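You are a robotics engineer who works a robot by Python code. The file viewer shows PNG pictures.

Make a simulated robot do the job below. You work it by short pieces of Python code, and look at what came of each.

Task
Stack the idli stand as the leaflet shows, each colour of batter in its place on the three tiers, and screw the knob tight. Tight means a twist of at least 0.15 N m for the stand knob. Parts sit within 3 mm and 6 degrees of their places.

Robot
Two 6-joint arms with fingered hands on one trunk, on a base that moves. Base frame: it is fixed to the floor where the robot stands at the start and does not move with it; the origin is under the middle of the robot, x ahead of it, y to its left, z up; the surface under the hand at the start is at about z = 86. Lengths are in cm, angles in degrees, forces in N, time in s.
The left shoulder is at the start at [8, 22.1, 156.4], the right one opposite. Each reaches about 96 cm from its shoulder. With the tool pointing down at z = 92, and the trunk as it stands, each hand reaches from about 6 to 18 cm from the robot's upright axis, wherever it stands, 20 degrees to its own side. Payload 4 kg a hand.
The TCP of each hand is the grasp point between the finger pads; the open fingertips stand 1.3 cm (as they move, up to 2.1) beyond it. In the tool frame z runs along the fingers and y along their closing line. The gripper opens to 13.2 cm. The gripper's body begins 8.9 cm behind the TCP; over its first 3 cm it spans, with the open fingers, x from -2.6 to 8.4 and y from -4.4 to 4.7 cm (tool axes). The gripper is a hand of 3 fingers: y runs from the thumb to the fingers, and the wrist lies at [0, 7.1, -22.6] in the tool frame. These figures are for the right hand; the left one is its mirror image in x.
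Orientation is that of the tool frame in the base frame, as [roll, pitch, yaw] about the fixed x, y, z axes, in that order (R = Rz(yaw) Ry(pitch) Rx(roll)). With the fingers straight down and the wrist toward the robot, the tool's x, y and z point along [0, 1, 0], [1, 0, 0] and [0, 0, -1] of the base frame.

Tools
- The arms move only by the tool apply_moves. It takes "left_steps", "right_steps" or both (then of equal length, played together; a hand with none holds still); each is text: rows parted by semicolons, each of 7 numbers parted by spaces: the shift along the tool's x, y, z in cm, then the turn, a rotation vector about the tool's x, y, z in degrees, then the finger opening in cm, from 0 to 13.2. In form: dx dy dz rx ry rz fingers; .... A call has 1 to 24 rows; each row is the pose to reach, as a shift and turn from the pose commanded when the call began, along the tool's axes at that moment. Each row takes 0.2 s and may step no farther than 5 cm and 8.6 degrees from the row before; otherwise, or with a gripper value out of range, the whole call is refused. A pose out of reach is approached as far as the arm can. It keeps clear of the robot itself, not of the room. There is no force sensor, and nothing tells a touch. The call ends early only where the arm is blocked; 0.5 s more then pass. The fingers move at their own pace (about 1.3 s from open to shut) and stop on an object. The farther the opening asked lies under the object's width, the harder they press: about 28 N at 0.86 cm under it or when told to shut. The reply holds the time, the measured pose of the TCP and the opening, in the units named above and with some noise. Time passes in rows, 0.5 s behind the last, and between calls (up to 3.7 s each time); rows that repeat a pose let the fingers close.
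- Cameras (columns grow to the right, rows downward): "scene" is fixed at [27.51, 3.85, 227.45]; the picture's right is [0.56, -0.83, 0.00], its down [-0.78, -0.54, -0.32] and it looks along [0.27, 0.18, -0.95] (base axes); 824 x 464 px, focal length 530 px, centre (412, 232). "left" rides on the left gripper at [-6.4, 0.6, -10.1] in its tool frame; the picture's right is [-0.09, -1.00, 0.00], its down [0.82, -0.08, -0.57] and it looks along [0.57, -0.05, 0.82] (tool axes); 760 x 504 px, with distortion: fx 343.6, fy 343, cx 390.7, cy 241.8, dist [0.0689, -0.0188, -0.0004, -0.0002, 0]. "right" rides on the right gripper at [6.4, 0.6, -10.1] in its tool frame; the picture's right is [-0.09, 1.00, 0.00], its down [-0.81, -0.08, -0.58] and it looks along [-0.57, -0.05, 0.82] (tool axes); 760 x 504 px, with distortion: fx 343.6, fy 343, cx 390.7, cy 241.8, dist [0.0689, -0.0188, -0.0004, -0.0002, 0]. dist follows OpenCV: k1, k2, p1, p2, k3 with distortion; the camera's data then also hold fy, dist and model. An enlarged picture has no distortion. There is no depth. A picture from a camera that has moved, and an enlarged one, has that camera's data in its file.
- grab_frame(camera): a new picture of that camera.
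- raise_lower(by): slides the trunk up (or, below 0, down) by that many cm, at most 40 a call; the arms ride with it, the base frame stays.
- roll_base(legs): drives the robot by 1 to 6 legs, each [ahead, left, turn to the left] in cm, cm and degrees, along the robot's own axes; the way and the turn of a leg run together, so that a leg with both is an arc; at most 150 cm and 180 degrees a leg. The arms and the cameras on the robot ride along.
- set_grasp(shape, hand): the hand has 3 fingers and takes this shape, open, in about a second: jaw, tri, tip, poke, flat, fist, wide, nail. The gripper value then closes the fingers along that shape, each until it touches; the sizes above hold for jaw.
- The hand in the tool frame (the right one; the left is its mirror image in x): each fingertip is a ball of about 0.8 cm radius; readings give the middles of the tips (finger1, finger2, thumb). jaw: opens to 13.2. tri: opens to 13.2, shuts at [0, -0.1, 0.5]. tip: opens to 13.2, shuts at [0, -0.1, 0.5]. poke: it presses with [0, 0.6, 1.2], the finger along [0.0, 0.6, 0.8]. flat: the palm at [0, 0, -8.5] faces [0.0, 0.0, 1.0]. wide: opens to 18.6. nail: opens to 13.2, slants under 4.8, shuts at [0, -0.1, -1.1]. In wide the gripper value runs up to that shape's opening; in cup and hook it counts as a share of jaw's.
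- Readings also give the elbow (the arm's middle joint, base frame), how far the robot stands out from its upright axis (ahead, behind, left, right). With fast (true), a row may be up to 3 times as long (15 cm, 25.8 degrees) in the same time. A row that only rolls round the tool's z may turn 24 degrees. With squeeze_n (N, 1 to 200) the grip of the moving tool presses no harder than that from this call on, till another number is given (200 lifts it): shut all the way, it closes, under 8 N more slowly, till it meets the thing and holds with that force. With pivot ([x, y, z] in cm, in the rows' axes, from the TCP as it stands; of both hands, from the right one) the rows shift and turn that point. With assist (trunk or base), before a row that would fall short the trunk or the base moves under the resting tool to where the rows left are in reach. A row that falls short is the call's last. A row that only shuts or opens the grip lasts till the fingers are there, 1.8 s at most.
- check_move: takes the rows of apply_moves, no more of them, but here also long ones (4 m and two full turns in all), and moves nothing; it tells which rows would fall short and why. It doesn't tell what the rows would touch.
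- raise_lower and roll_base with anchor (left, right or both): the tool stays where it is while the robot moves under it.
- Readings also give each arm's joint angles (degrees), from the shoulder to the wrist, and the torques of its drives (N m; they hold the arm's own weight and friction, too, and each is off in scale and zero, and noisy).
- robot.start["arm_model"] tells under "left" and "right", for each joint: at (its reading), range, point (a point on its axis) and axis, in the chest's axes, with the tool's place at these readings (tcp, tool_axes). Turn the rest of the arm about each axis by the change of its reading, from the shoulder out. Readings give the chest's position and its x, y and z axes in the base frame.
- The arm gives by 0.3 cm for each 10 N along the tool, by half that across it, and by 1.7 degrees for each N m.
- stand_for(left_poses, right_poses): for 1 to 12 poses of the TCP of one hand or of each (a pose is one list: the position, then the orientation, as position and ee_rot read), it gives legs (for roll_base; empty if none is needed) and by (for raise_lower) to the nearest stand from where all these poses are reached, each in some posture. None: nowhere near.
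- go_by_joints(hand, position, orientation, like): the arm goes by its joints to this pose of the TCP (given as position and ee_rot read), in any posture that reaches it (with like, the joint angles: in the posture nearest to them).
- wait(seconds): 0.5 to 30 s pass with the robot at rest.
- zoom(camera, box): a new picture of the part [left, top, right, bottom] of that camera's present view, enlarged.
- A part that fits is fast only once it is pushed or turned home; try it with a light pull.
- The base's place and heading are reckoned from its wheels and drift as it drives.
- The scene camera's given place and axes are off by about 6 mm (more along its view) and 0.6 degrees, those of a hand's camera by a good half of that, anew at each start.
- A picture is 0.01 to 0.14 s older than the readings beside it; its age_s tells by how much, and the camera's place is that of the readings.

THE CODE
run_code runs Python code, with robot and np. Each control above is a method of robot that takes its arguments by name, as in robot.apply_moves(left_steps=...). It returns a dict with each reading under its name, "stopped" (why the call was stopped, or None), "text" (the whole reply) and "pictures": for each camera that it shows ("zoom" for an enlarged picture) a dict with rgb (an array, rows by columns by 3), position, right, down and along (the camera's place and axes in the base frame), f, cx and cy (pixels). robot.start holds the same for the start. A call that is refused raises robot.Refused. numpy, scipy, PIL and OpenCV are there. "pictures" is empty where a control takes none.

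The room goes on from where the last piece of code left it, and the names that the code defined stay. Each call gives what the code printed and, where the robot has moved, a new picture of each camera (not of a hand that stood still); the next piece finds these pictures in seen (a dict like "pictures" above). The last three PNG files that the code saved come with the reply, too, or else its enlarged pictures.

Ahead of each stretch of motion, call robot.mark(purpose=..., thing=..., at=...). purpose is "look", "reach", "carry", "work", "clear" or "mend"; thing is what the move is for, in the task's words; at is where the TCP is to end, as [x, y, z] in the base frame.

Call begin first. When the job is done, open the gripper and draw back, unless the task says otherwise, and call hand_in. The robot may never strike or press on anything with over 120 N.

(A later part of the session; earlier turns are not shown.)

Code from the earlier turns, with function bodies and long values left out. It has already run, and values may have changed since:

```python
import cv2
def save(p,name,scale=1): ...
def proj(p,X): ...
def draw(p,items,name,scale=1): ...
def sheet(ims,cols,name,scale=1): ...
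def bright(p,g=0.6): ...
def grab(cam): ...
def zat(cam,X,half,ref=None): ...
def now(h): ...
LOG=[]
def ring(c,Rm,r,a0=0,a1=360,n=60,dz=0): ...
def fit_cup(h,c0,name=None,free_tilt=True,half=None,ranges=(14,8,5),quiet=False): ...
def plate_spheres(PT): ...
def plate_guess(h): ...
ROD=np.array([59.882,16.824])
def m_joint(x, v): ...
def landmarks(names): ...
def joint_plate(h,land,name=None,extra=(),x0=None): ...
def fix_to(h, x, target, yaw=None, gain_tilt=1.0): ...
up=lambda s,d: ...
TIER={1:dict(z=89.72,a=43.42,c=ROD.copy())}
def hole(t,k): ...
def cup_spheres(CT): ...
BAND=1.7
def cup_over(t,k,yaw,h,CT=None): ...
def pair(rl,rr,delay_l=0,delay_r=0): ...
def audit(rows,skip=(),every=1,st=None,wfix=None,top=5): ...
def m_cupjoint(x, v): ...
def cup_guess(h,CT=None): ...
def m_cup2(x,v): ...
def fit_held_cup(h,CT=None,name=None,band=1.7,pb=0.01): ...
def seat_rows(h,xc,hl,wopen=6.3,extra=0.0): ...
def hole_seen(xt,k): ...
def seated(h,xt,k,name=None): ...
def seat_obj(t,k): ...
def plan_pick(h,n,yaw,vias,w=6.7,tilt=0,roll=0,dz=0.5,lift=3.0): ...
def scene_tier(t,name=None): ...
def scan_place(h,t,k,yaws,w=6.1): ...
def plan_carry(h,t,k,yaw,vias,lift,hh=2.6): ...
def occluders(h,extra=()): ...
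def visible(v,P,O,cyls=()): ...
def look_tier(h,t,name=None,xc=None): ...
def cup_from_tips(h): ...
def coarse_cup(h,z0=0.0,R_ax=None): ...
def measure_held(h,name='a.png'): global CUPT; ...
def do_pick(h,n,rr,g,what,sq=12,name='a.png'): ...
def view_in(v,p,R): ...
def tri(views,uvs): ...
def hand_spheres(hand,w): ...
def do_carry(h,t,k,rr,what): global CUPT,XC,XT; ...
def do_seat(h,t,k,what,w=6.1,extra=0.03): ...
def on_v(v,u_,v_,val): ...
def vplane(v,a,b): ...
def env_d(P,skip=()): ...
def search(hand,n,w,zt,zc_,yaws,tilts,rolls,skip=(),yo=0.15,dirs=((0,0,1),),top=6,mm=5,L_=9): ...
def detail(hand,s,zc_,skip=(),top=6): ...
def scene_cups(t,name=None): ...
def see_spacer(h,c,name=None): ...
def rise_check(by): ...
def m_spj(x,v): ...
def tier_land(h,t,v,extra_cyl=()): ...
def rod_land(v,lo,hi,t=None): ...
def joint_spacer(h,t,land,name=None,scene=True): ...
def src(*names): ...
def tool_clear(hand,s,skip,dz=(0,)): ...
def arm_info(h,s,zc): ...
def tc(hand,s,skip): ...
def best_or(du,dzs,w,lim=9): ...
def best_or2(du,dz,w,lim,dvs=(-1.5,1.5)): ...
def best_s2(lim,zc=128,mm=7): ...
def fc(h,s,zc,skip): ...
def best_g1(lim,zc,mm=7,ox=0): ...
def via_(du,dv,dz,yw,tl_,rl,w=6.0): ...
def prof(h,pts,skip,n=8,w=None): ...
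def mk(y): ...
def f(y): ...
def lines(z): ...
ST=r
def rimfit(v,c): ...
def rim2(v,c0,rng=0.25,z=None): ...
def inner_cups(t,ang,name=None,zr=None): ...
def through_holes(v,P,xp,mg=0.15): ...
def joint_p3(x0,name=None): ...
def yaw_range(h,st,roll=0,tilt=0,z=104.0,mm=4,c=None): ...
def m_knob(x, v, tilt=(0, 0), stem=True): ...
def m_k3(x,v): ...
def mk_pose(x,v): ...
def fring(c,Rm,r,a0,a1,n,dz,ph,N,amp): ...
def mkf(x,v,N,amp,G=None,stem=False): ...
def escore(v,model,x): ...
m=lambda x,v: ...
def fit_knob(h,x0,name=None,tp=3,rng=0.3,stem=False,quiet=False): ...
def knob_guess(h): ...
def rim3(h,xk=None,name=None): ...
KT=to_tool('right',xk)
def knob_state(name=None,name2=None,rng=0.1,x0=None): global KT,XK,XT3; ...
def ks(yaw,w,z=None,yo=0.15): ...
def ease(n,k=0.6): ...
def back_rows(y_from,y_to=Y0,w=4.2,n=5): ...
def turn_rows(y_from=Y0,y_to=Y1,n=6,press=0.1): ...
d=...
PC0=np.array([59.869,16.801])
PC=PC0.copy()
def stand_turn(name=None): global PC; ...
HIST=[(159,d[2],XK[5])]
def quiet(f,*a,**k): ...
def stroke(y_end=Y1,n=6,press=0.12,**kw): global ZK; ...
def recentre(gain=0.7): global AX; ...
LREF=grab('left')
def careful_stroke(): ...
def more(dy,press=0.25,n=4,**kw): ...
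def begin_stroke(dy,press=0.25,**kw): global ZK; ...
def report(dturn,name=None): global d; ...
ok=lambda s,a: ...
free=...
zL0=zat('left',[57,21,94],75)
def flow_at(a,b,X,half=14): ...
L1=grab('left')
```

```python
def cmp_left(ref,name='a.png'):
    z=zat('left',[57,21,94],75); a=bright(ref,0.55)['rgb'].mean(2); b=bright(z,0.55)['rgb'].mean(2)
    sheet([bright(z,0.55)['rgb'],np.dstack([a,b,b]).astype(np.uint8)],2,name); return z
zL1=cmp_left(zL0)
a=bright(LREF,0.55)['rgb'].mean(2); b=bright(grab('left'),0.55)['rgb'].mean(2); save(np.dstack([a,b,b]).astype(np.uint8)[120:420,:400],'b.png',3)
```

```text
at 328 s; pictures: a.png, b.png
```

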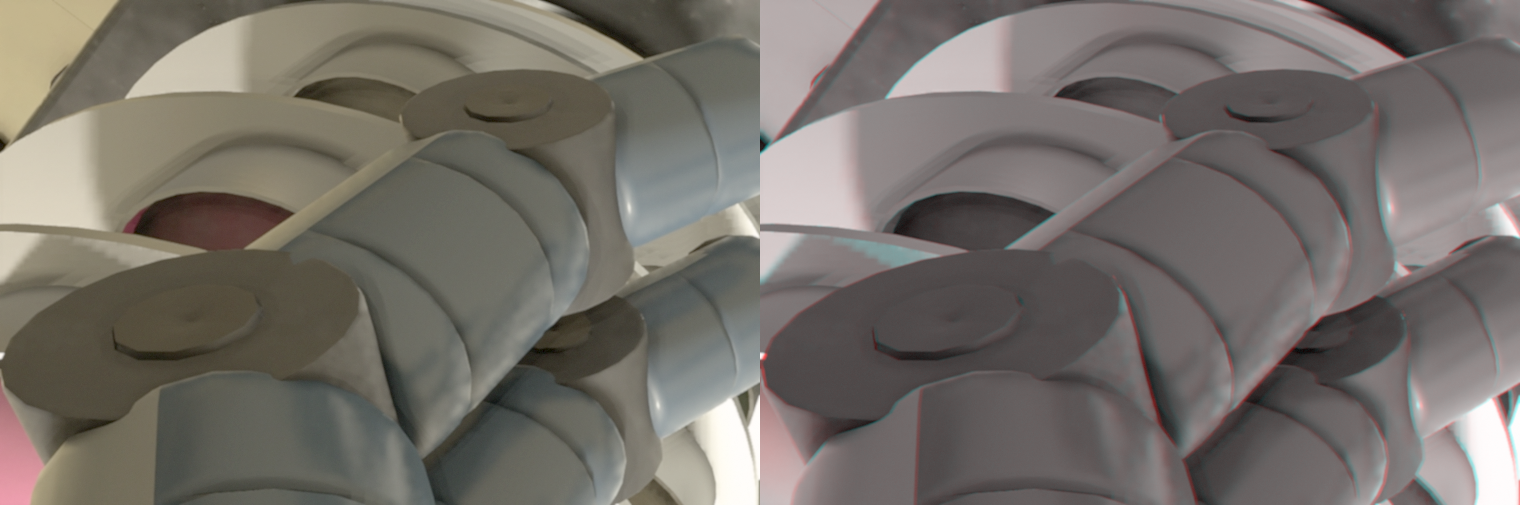

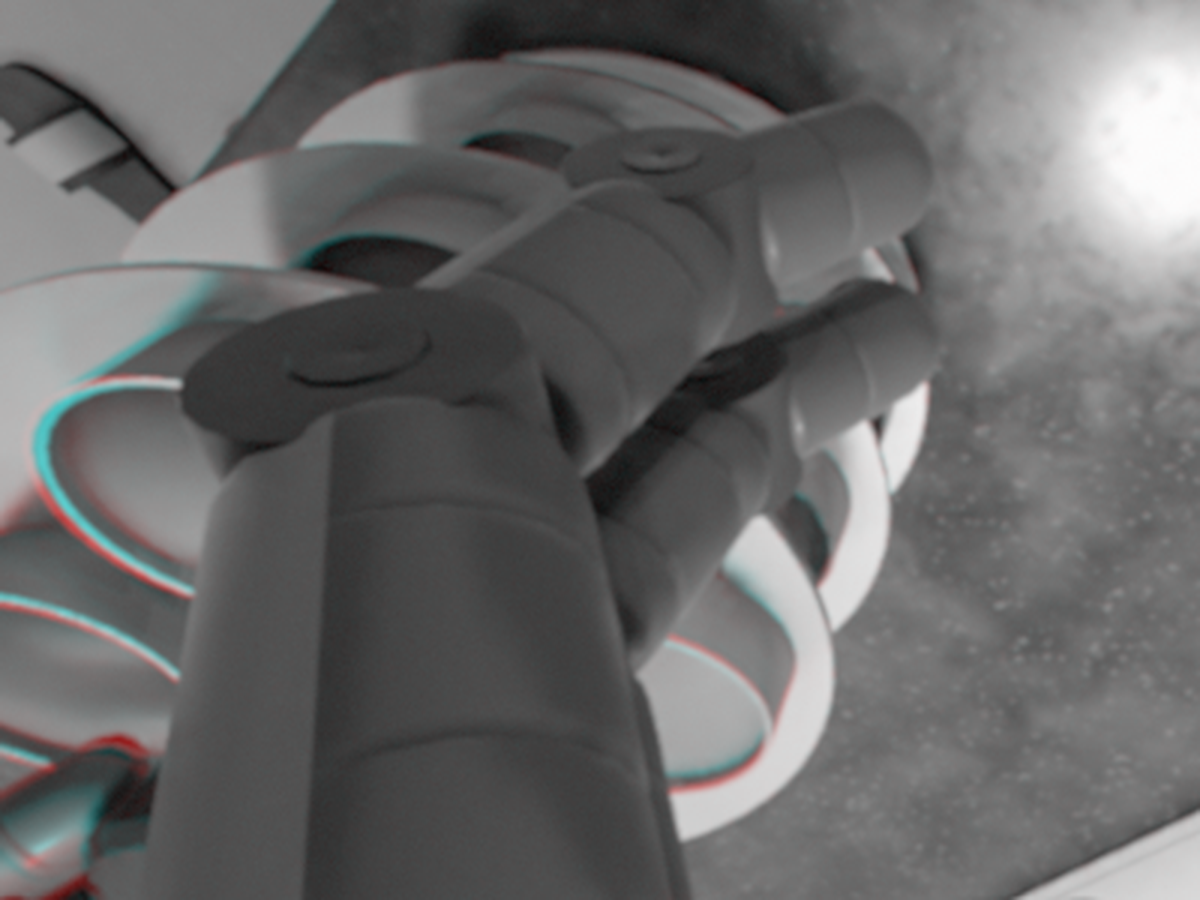

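```python
recentre(0.5)
s,a=begin_stroke(30,press=0.3)
if abs(s)<3 and a>-4: s,a=more(29,press=0.3)
quiet(knob_state,'a.png'); stand_turn('b.png')
```

```text
t 332.9 total 1509 height 1.950 lag 1.8 stand -3.64 moved [-0.05 -0.03] in tool [ 0.11  0.17 -0.68] torques [-2.04, 11.98, 0.55, 8.5, 0.42, 0.26, 0.36] grip 2.77
t 334.2 total 1538 height 1.950 lag 0.8 stand -4.46 moved [-0.05 -0.02] in tool [ 0.12  0.14 -0.67] torques [-1.07, 10.98, -0.53, 9.56, -0.33, 0.3, 0.29] grip 2.79
stand turned {'D': (-4.46, 0.08, 88), 'C': (-4.47, 0.17, 106)} centre moved [-0.047 -0.021]
at 334 s; pictures: scene, right, a.png, b.png
```

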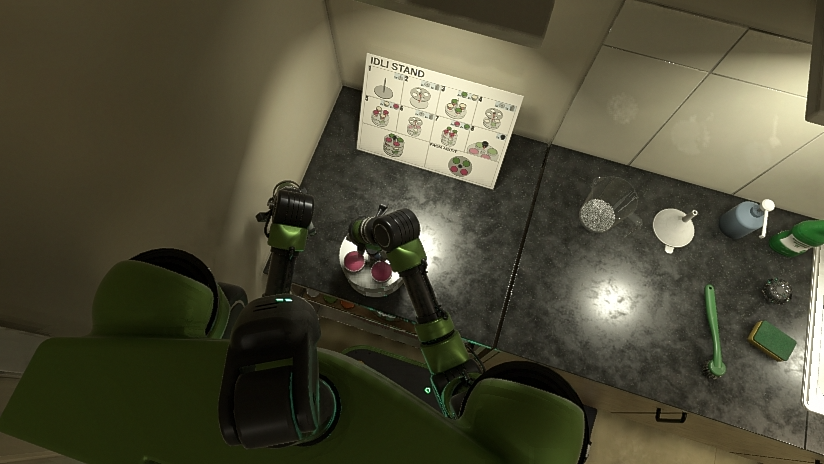

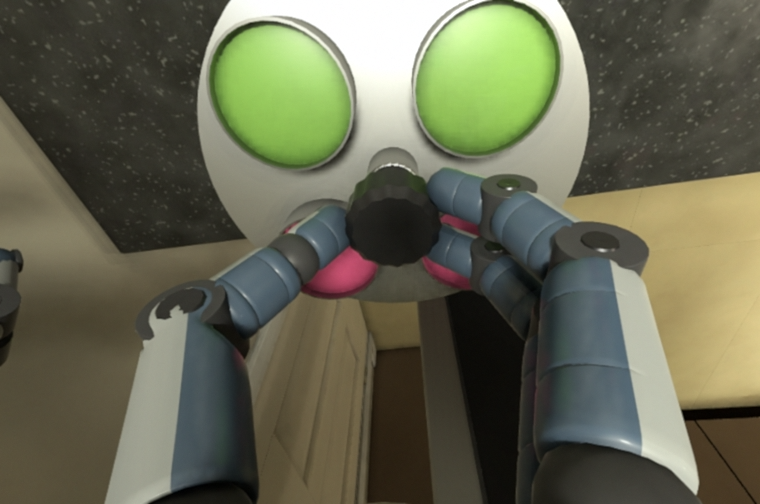

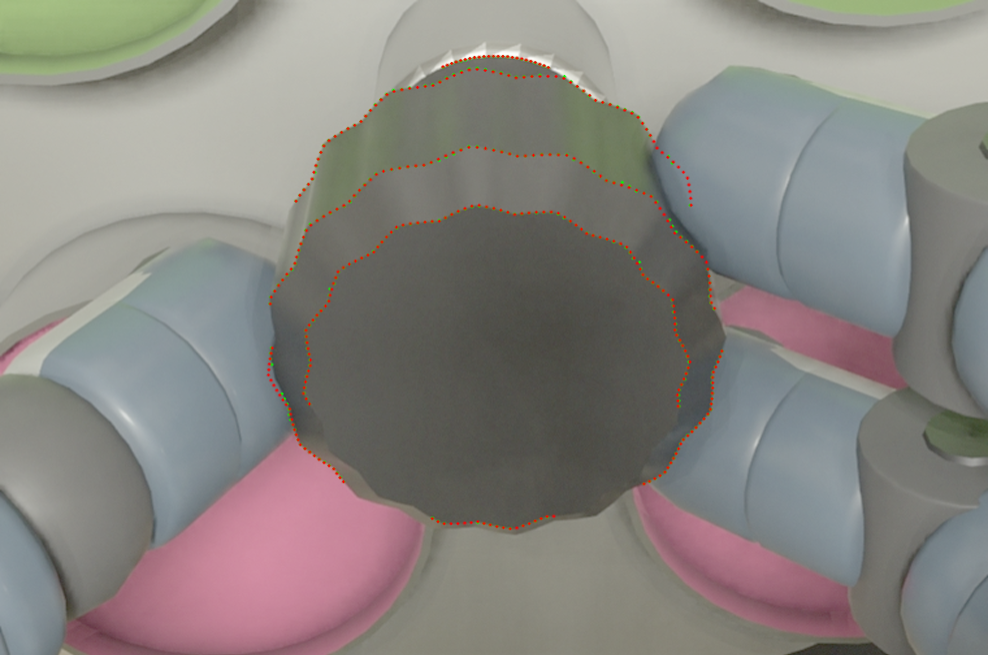

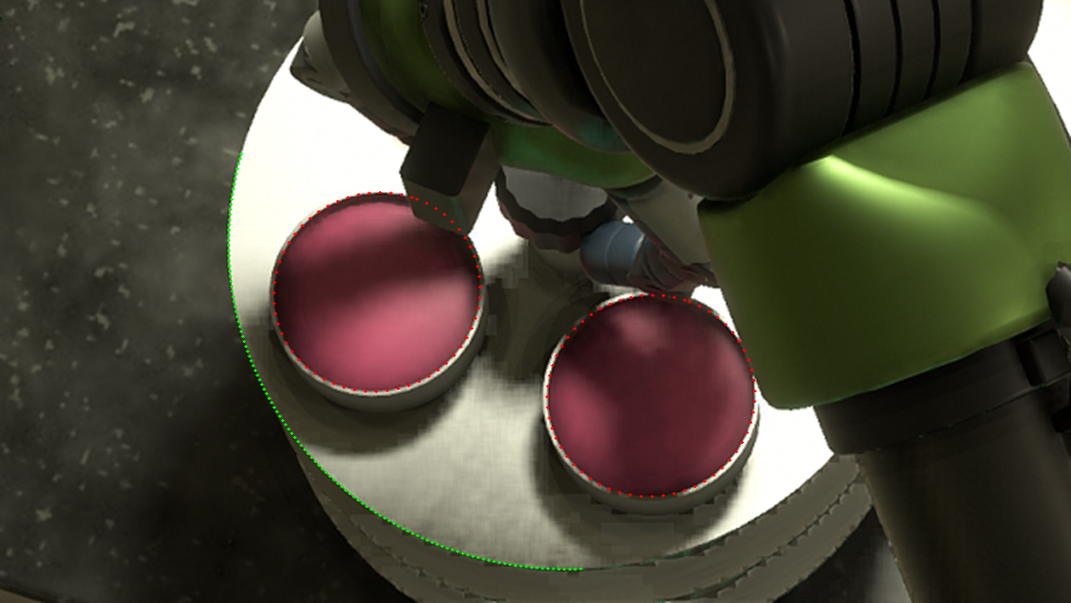

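```python
import inspect
print(now('right'))
for h in HIST[-12:]: print(h)
```

```text
[ 60.251  17.197 104.36  -94.      0.      0.      0.   ]
(1215, np.float64(2.008823070632971), np.float64(19.1355145968967))
(1245, np.float64(1.984603284718375), np.float64(12.723460270282635))
(1274, np.float64(1.9807002949789165), np.float64(6.691550956861153))
(1303, np.float64(1.9899120125218417), np.float64(0.579788576046493))
(1333, np.float64(1.9706326075810239), np.float64(16.964252805199443))
(1362, np.float64(1.9617283555244143), np.float64(10.868780799100945))
(1391, np.float64(1.9671124157495967), np.float64(4.866128887049187))
(1421, np.float64(1.9541026122315088), np.float64(20.44672482188035))
(1450, np.float64(1.9545547298384207), np.float64(14.538146496241389))
(1479, np.float64(1.9645532866058204), np.float64(8.319870052499152))
(1509, np.float64(1.949951686283157), np.float64(2.594597178329214))
(1538, np.float64(1.9504771359113136), np.float64(19.39907548394343))
at 334 s; pictures: none, as the robot has not moved
```

```python
s,a=more(29,press=0.3)
z=cmp_left(LREF,'a.png')
stand_turn('b.png')
```

```text
t 335.5 total 1567 height 1.961 lag 0.9 stand -5.46 moved [-0.04 -0.04] in tool [ 0.13  0.09 -0.69] torques [-0.28, 9.0, 0.0, 8.38, -0.34, -0.13, 0.31] grip 2.81
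Traceback (most recent call last):
  File "code197", line 2, in <module>
    z=cmp_left(LREF,'a.png')
  File "code194", line 3, in cmp_left
    sheet([bright(z,0.55)['rgb'],np.dstack([a,b,b]).astype(np.uint8)],2,name); return z
                                 ~~~~~~~~~^^^^^^^^^
ValueError: all the input array dimensions except for the concatenation axis must match exactly, but along dimension 0, the array at index 0 has size 504 and the array at index 1 has size 505
at 335 s; pictures: scene, right, 1608_zoom.png, 1616_zoom.png, 1618_zoom.png
```

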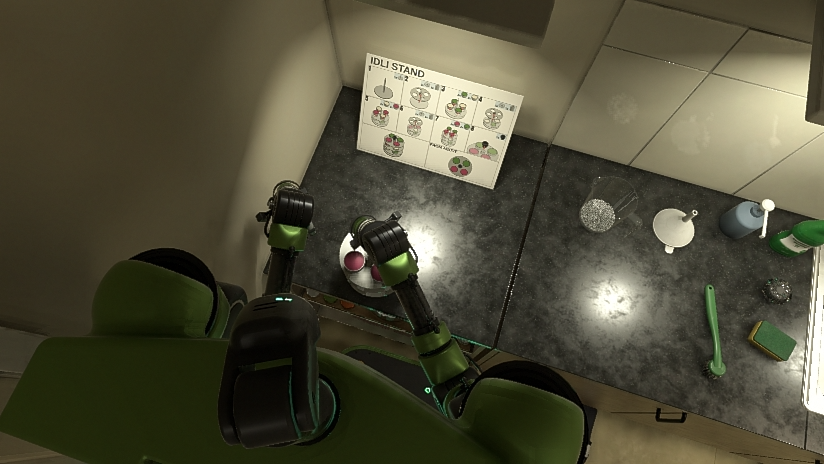

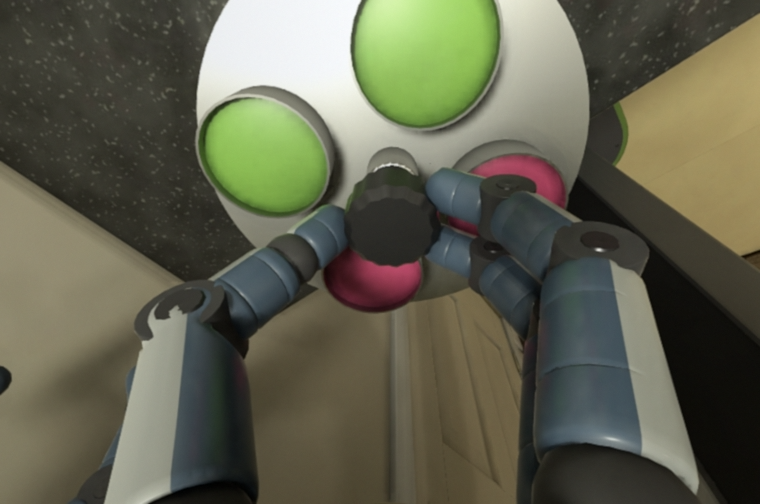

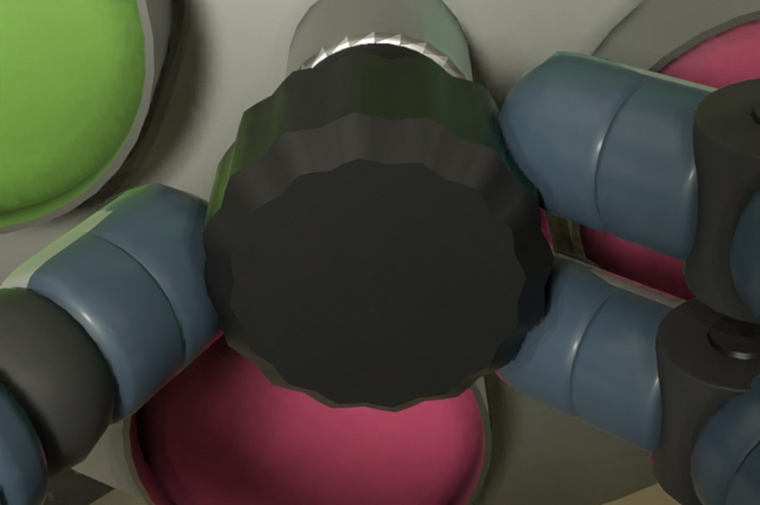

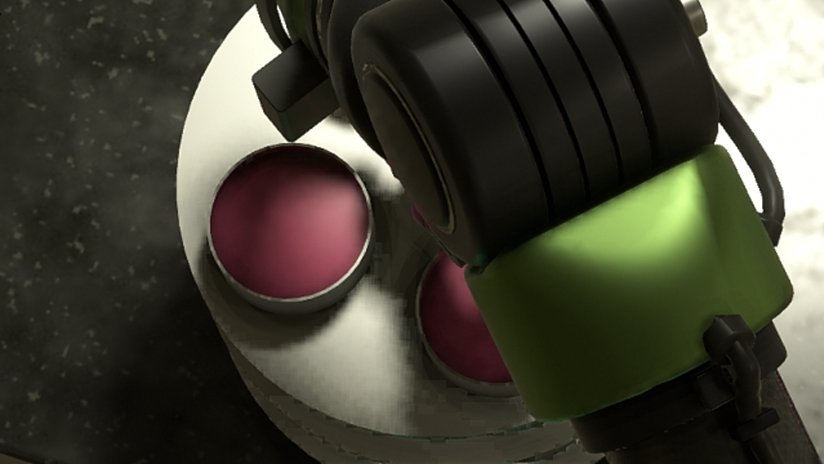

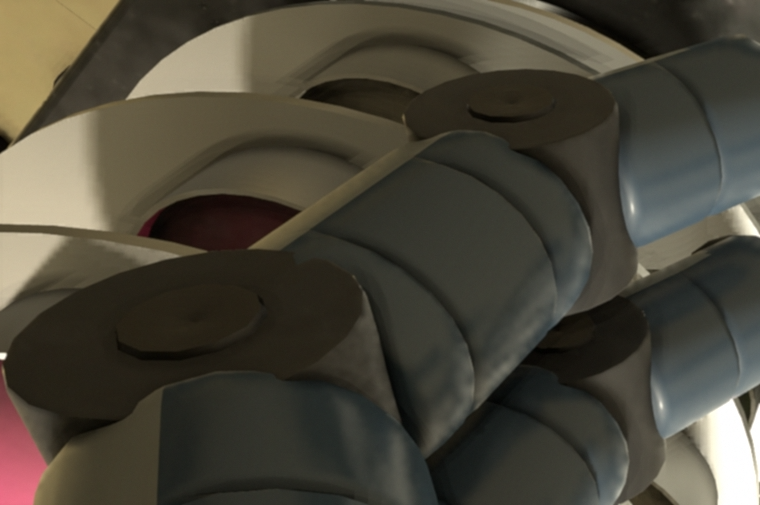

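```python
print(LREF['rgb'].shape, zL0['rgb'].shape, zL1['rgb'].shape)
import cv2
def cmp2(ref,name='a.png'):
    z=zat('left',[57,21,94],75); 
    a=bright(ref,0.55)['rgb'].mean(2); b=bright(z,0.55)['rgb'].mean(2)
    h=min(a.shape[0],b.shape[0]); w=min(a.shape[1],b.shape[1])
    sheet([bright(z,0.55)['rgb'][:h,:w],np.dstack([a[:h,:w],b[:h,:w],b[:h,:w]]).astype(np.uint8)],2,name); return z
for r_ in (LREF,zL0,zL1): print(r_['f'],r_['cx'],r_['cy'],r_['position'])
z2=cmp2(zL0,'a.png'); print(z2['f'],z2['cx'],z2['cy'],z2['position'])
g=grab('left'); save(g['rgb'],'b.png') if False else None
from PIL import Image
Image.fromarray(g['rgb']).save('b.png')
```

```text
(504, 760, 3) (505, 760, 3) (505, 760, 3)
343.6 390.7 241.8 [ 56.852  40.239 114.796]
1164.9 1078.7 335.0 [ 56.844  40.283 114.786]
1164.9 1075.6 335.0 [ 56.819  40.27  114.796]
1164.9 1078.7 335.0 [ 56.831  40.308 114.786]
at 335 s; pictures: a.png, b.png
```

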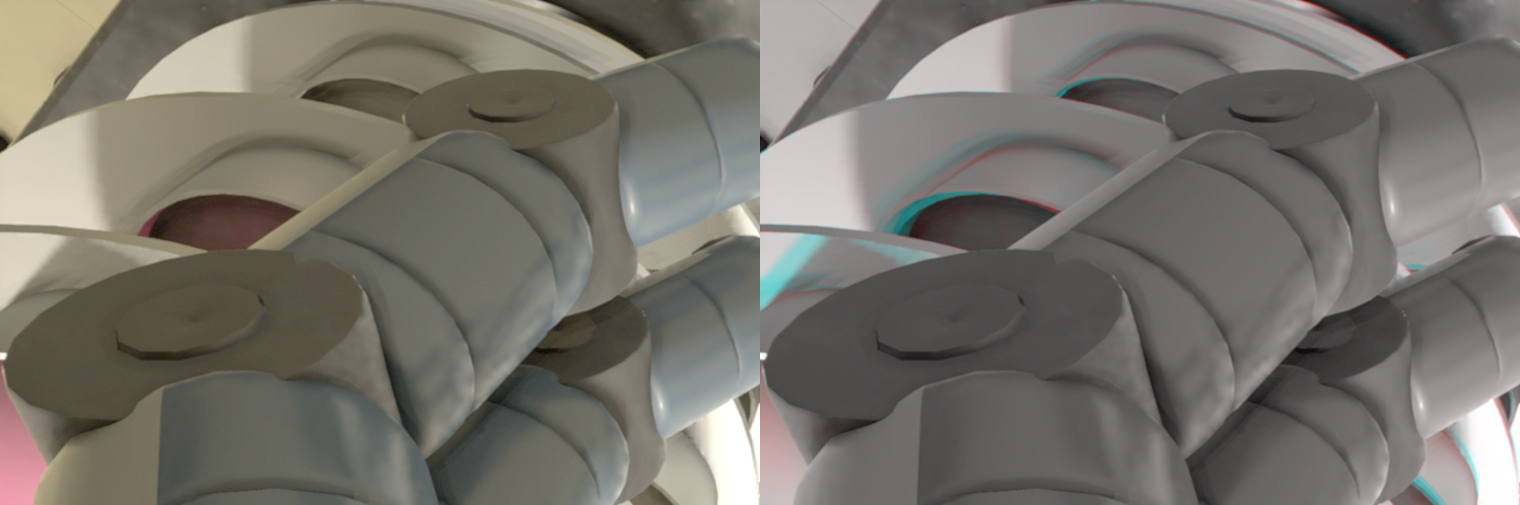

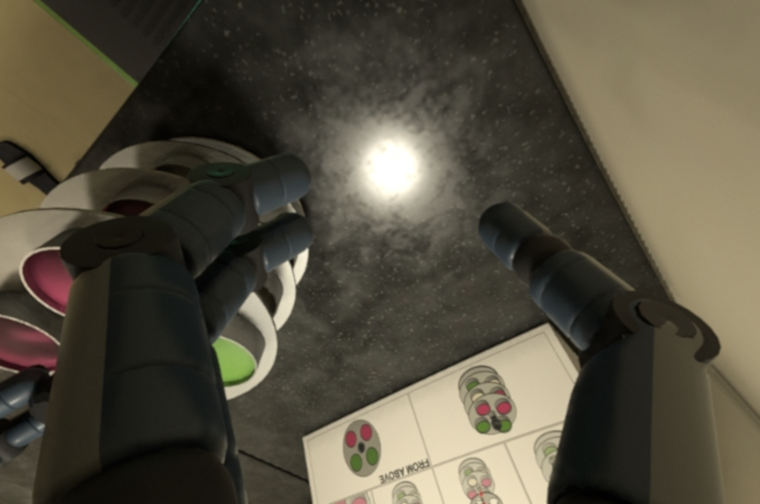

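```python
r=robot.grab_frame(camera='right'); print(r.keys()); print(r['text'][:1500])
print(ST.keys()); print(ST['text'][:2500] if 'text' in ST else '')
```

```text
dict_keys(['stopped', 'text', 'taken', 'pictures'])
taken
dict_keys(['stopped', 'text', 't', 'left_position', 'left_ee_rot', 'left_grip_width', 'left_shape', 'left_fingertips', 'left_joint angles', 'left_joint torques', 'left_elbow', 'right_position', 'right_ee_rot', 'right_grip_width', 'right_shape', 'right_fingertips', 'right_joint angles', 'right_joint torques', 'right_elbow', "right joints allow a turn about the tool's z of", 'trunk travel left (down, up)', 'robot x, y, heading', 'stands out', 'chest position', 'chest axes', 'pictures'])
t: 335.5
left_position: [48.85, 52.37, 104.34]
left_ee_rot: [-179.9, -0.1, -28.4]
left_grip_width: 6.03
left_shape: jaw
left_fingertips: [[-1.22, 3.78, 0.52], [1.25, 3.74, 0.49], [0.0, -3.9, 0.44]]
left_joint angles: [5.8, -14.0, 0.0, 124.5, -24.4, -78.2, -143.1]
left_joint torques: [-0.18, 3.28, -0.6, 7.09, -0.34, 0.46, 0.05]
left_elbow: [14.52, 32.98, 118.29]
right_position: [52.44, 33.23, 104.39]
right_ee_rot: [-179.7, -0.3, -16.2]
right_grip_width: 2.81
right_shape: jaw
right_fingertips: [[1.23, 2.15, 0.48], [-1.18, 2.03, 0.51], [-0.04, -2.05, 0.29]]
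right_joint angles: [-45.0, 0.9, 0.0, 109.7, 7.9, -71.0, 168.1]
right_joint torques: [-0.28, 9.0, 0.0, 8.38, -0.34, -0.13, 0.31]
right_elbow: [34.56, -2.86, 118.53]
right joints allow a turn about the tool's z of: [0.0, -90.0]
trunk travel left (down, up): [-81.3, 2.7]
robot x, y, heading: [18.42, 11.83, 16.8]
stands out: [47.0, 29.0, 36.6, 32.0]
chest position: [18.59, 11.9, 155.81]
chest axes: [[0.9567, 0.2911, -0.0013], [-0.2911, 0.9567, -0.0011], [0.0009, 0.0014, 1.0]]
at 335 s; pictures: none, as the robot has not moved
```

```python
recentre(0.4)
s,a=begin_stroke(30,press=0.3)
print(LOG[-1][2].round(2),LOG[-1][3].round(2))
z3=cmp2(z2,'a.png')
```

```text
t 340.1 total 1597 height 1.949 lag -7.4 stand -6.21 moved [-0.04 -0.03] in tool [ 0.04  0.19 -0.72] torques [-0.81, 11.08, -0.15, 7.69, -0.11, 0.23, 0.3] grip 2.9
[-0.58 -0.18 -0.02] [ 0.23 -0.06  0.07]
at 340 s; pictures: scene, right, a.png
```

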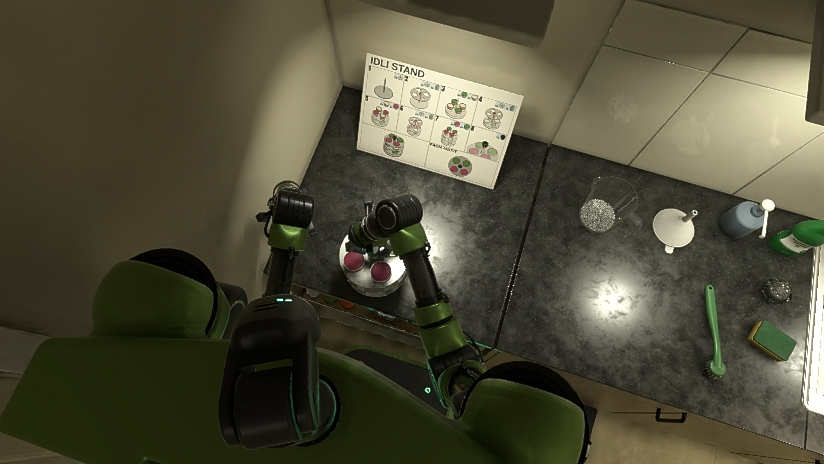

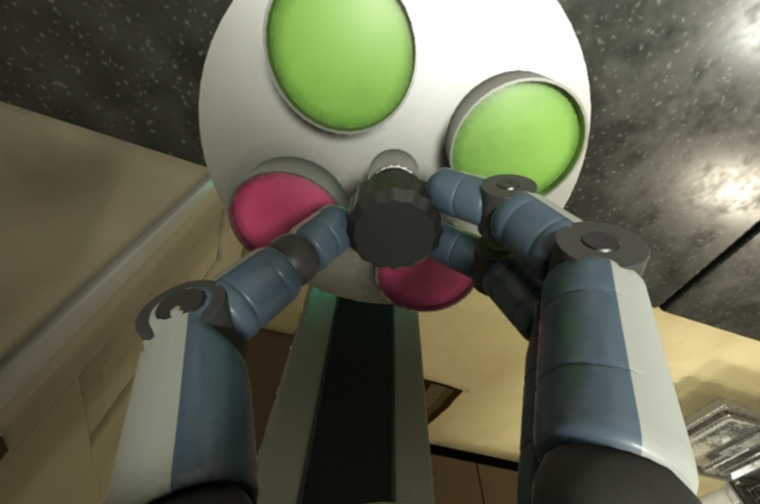

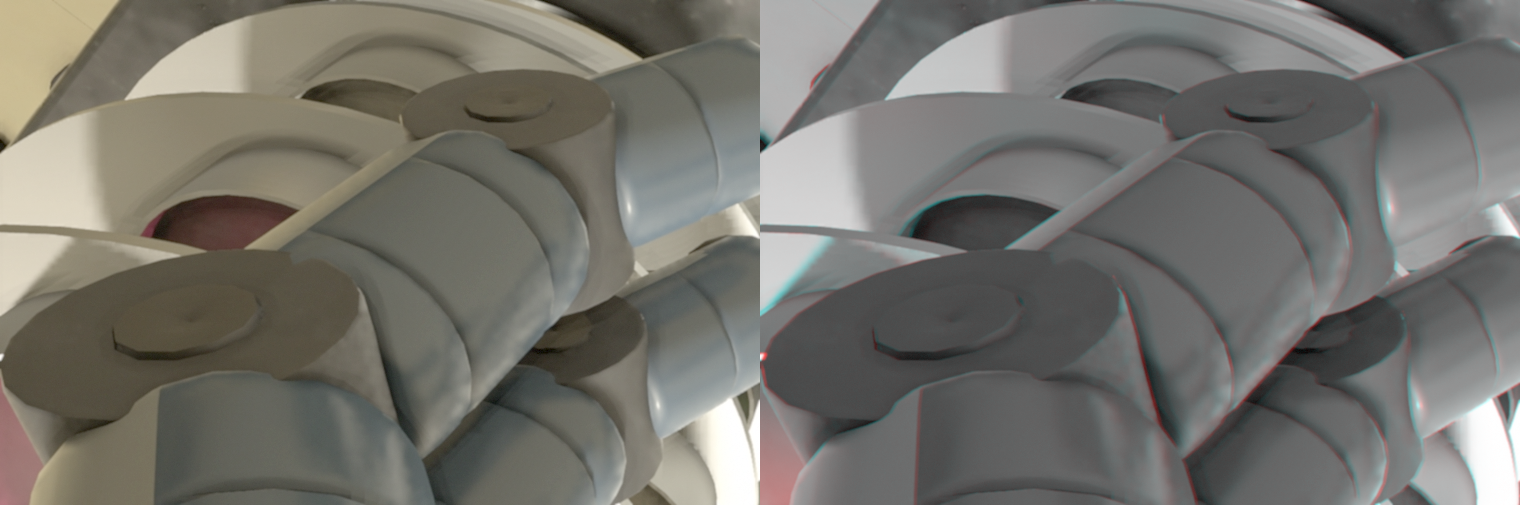

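```python
d=knob_state('a.png','b.png',0.2); print(XK, HIST[-3:])
print(ST['right_fingertips'], ST['right_joint torques'])
```

```text
knob [ 59.767  16.843 105.053  -0.021   0.035  -1.192] rms 0.37 317 in tool (array([ 0.034,  0.186, -0.719]), array([ 0.003, -0.003, -1.   ])) phase in tool 18.7 sd [0.   0.   0.01 0.1  0.06 0.13]
plate [59.765 16.85  99.615  0.042 -0.175] shift [-0.105  0.049 -0.065] sd [0.009 0.007 0.009] 256
bottom - stud axis [-0.012 -0.029] over plate 1.948 | torques [-0.81, 11.08, -0.15, 7.69, -0.11, 0.23, 0.3] q [-37.9, 8.0, 0.0, 101.2, 39.1, -96.3, 112.1]
[ 59.767  16.843 105.053  -0.021   0.035  -1.192] [(1538, np.float64(1.9504771359113136), np.float64(19.39907548394343)), (1567, np.float64(1.9607953385522592), np.float64(13.755750222677317)), (1597, np.float64(1.9485826448900951), np.float64(-1.1665117663892122))]
[[1.23, 2.15, 0.48], [-1.21, 2.15, 0.47], [-0.04, -2.05, 0.29]] [-0.81, 11.08, -0.15, 7.69, -0.11, 0.23, 0.3]
at 340 s; pictures: a.png, b.png
```

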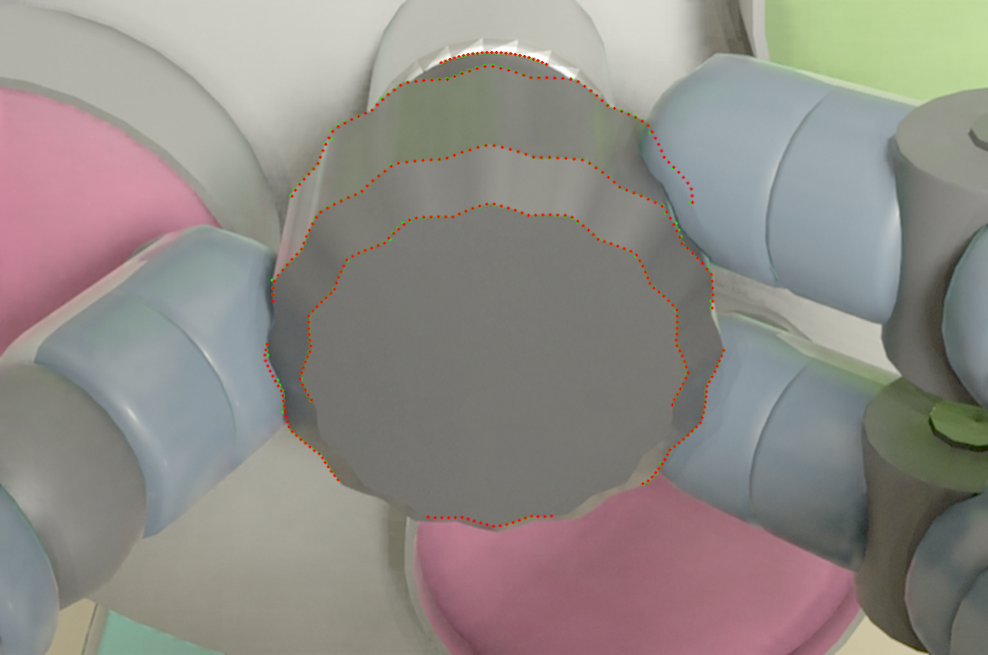

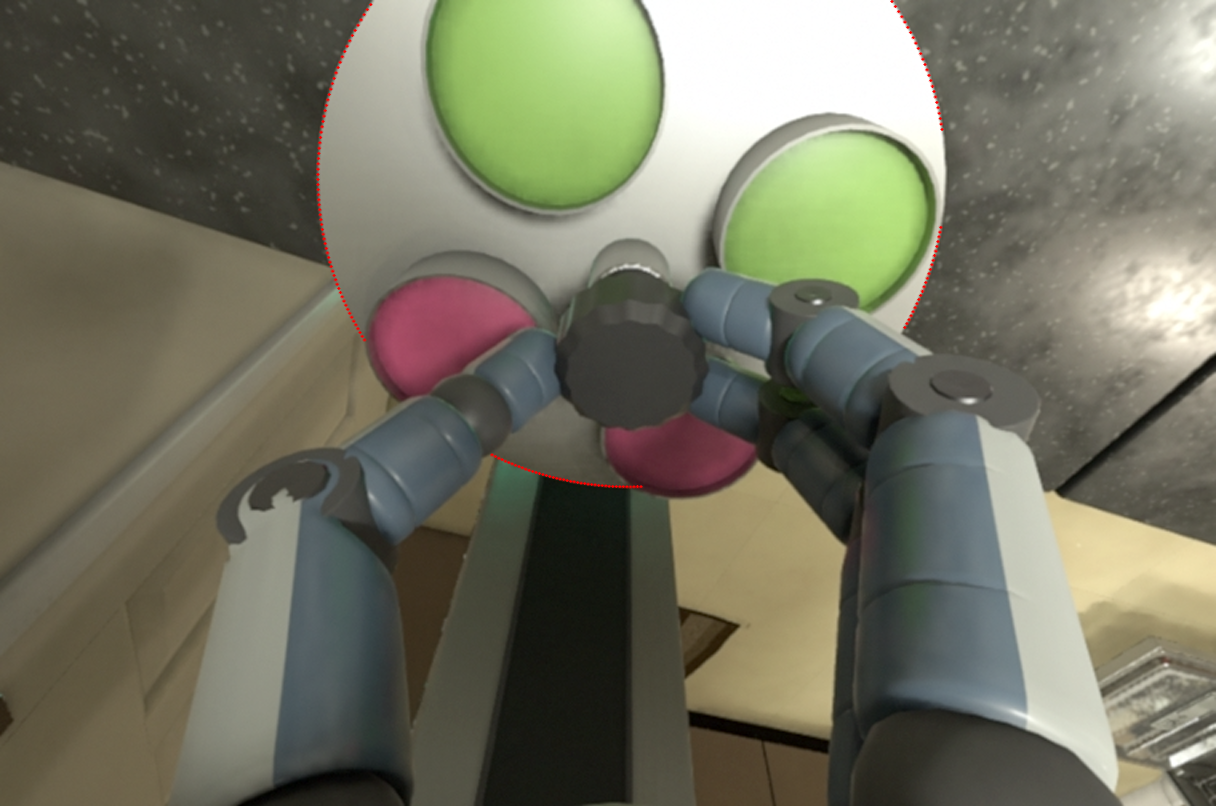

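```python
ph=HIST[-1][2]
s,a=more(16,press=0.3,n=3)
print('knob turned',(XK[5]-ph+18)%22.5-18, LOG[-1][2].round(2),LOG[-1][3].round(2),ST['right_fingertips'])
z4=cmp2(z3,'a.png')
```

```text
t 341.2 total 1613 height 1.948 lag 0.8 stand -6.73 moved [-0.03 -0.03] in tool [ 0.03  0.19 -0.71] torques [-0.67, 11.47, -0.13, 7.81, -0.12, 0.42, 0.36] grip 2.85
knob turned -15.201342268549926 [-0.57 -0.24  0.07] [ 0.1  -0.14  0.2 ] [[1.23, 2.15, 0.48], [-1.21, 2.15, 0.47], [-0.04, -2.05, 0.29]]
at 341 s; pictures: scene, right, a.png
```

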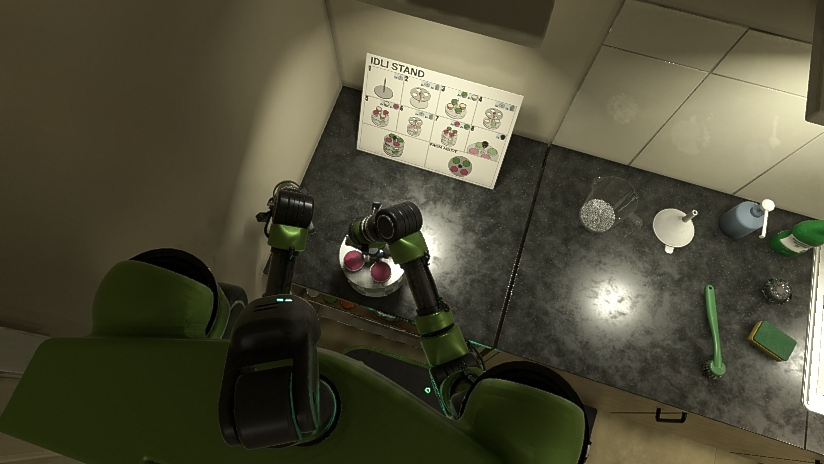

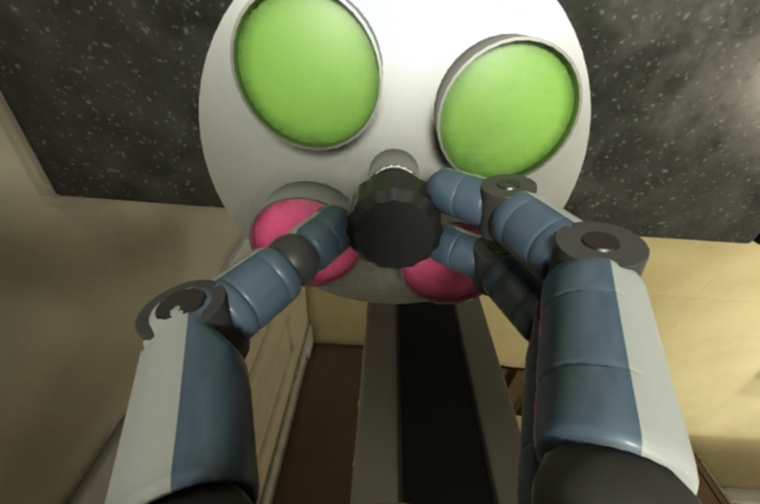

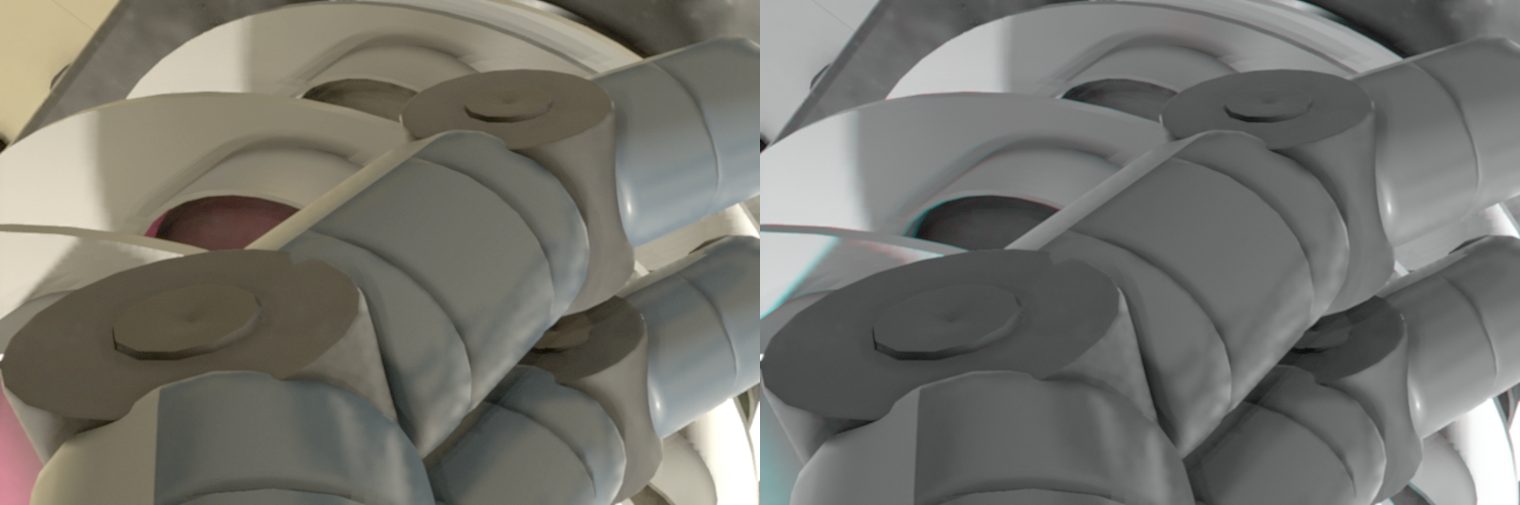

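```python
print(TIER, BAND)
L=[zL0,zL1,z2,z3,z4]
for z in L: print(z['cx'],z['cy'],z['position'],z['along'].round(4) if hasattr(z['along'],'round') else z['along'])
# big zoom on base edge now
zb1=zat('left',[57,22,88],35)
ims=[cv2.resize(bright(z,0.5)['rgb'][0:130,380:700],None,fx=3,fy=3,interpolation=cv2.INTER_CUBIC) for z in (zL0,zL1,z2,z4)]
sheet(ims,2,'a.png')
Image.fromarray(bright(zb1,0.5)['rgb']).save('b.png')
```

```text
{1: {'z': 89.72, 'a': 43.42, 'c': array([59.882, 16.824]), 'x': array([59.891, 16.816, 89.72 ,  0.122, -0.186, 44.116])}, 2: {'z': 94.7, 'a': 44.2, 'c': array([59.882, 16.824]), 'x': array([59.909, 16.833, 94.7  ,  0.139, -0.119, 44.2  ])}, 3: {'z': 99.68, 'a': 45.4, 'c': array([59.882, 16.824]), 'x': array([59.87 , 16.801, 99.68 ,  0.046, -0.19 , 45.796])}} 1.7
1078.7 335.0 [ 56.844  40.283 114.786] [ 0.439 -0.367 -0.82 ]
1075.6 335.0 [ 56.819  40.27  114.796] [ 0.439 -0.367 -0.82 ]
1078.7 335.0 [ 56.831  40.308 114.786] [ 0.439 -0.367 -0.82 ]
1075.6 335.0 [ 56.793  40.288 114.796] [ 0.439 -0.367 -0.82 ]
1075.6 335.0 [ 56.788  40.269 114.806] [ 0.439 -0.367 -0.82 ]
at 341 s; pictures: a.png, b.png
```

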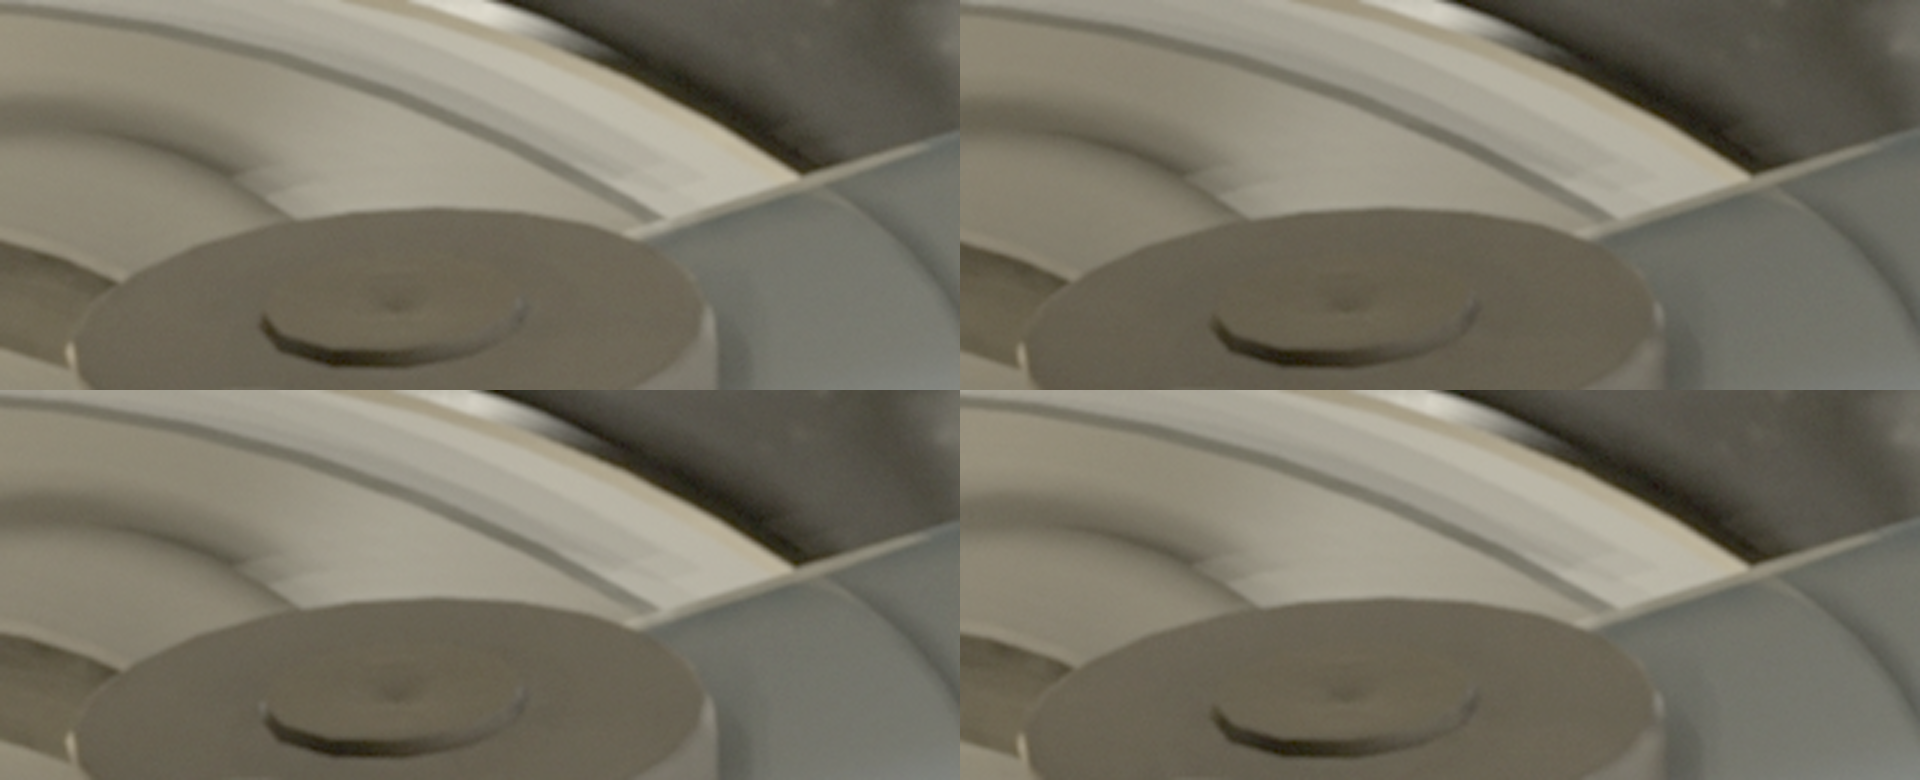

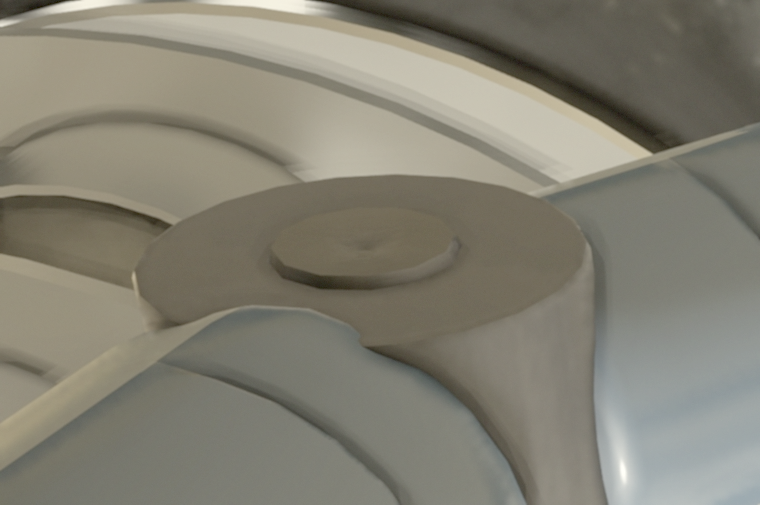

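```python
from scipy.ndimage import gaussian_filter, map_coordinates
def aligned(z,ref=zL0):
    # same pixel grid as ref, by the fingers (rigid to the camera)
    a=ref['rgb'].mean(2).astype(np.float32); b=z['rgb'].mean(2).astype(np.float32)
    m=np.zeros(a.shape,np.uint8); m[270:500,10:620]=1; m[80:200,430:740]=1
    W=np.array([[1,0,z['cx']-ref['cx']],[0,1,0]],np.float32)
    cc,W=cv2.findTransformECC(a,b,W,cv2.MOTION_TRANSLATION,(3,100,1e-6),m,3)
    q=dict(ref); q['rgb']=cv2.warpAffine(z['rgb'].astype(np.float32),W,(760,505),flags=cv2.INTER_CUBIC|cv2.WARP_INVERSE_MAP,borderMode=cv2.BORDER_REPLICATE).clip(0,255); return q,W[:,2]
AL=[aligned(z) for z in L]; print([w for q,w in AL])
v=dict(zL0); its=[]
for t,col in ((1,(255,0,0)),(2,(0,255,0)),(3,(0,0,255))):
    z=TIER[t]['z']; a=np.radians(44.4+90); c=np.r_[ROD[:2],z+1.7]+5.295*np.array([np.cos(a),np.sin(a),0])
    its+=[(proj(v,ring(c,np.eye(3),2.537,n=60)),col),(proj(v,ring(np.r_[ROD[:2],z],np.eye(3),8.69,n=180)),col)]
draw(bright(v,0.55),its,'a.png',1.6);
```

```text
[array([-0.,  0.], dtype=float32), array([-3.146,  0.037], dtype=float32), array([0.332, 0.58 ], dtype=float32), array([-2.393,  0.557], dtype=float32), array([-2.678,  0.781], dtype=float32)]
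at 341 s; pictures: a.png
```

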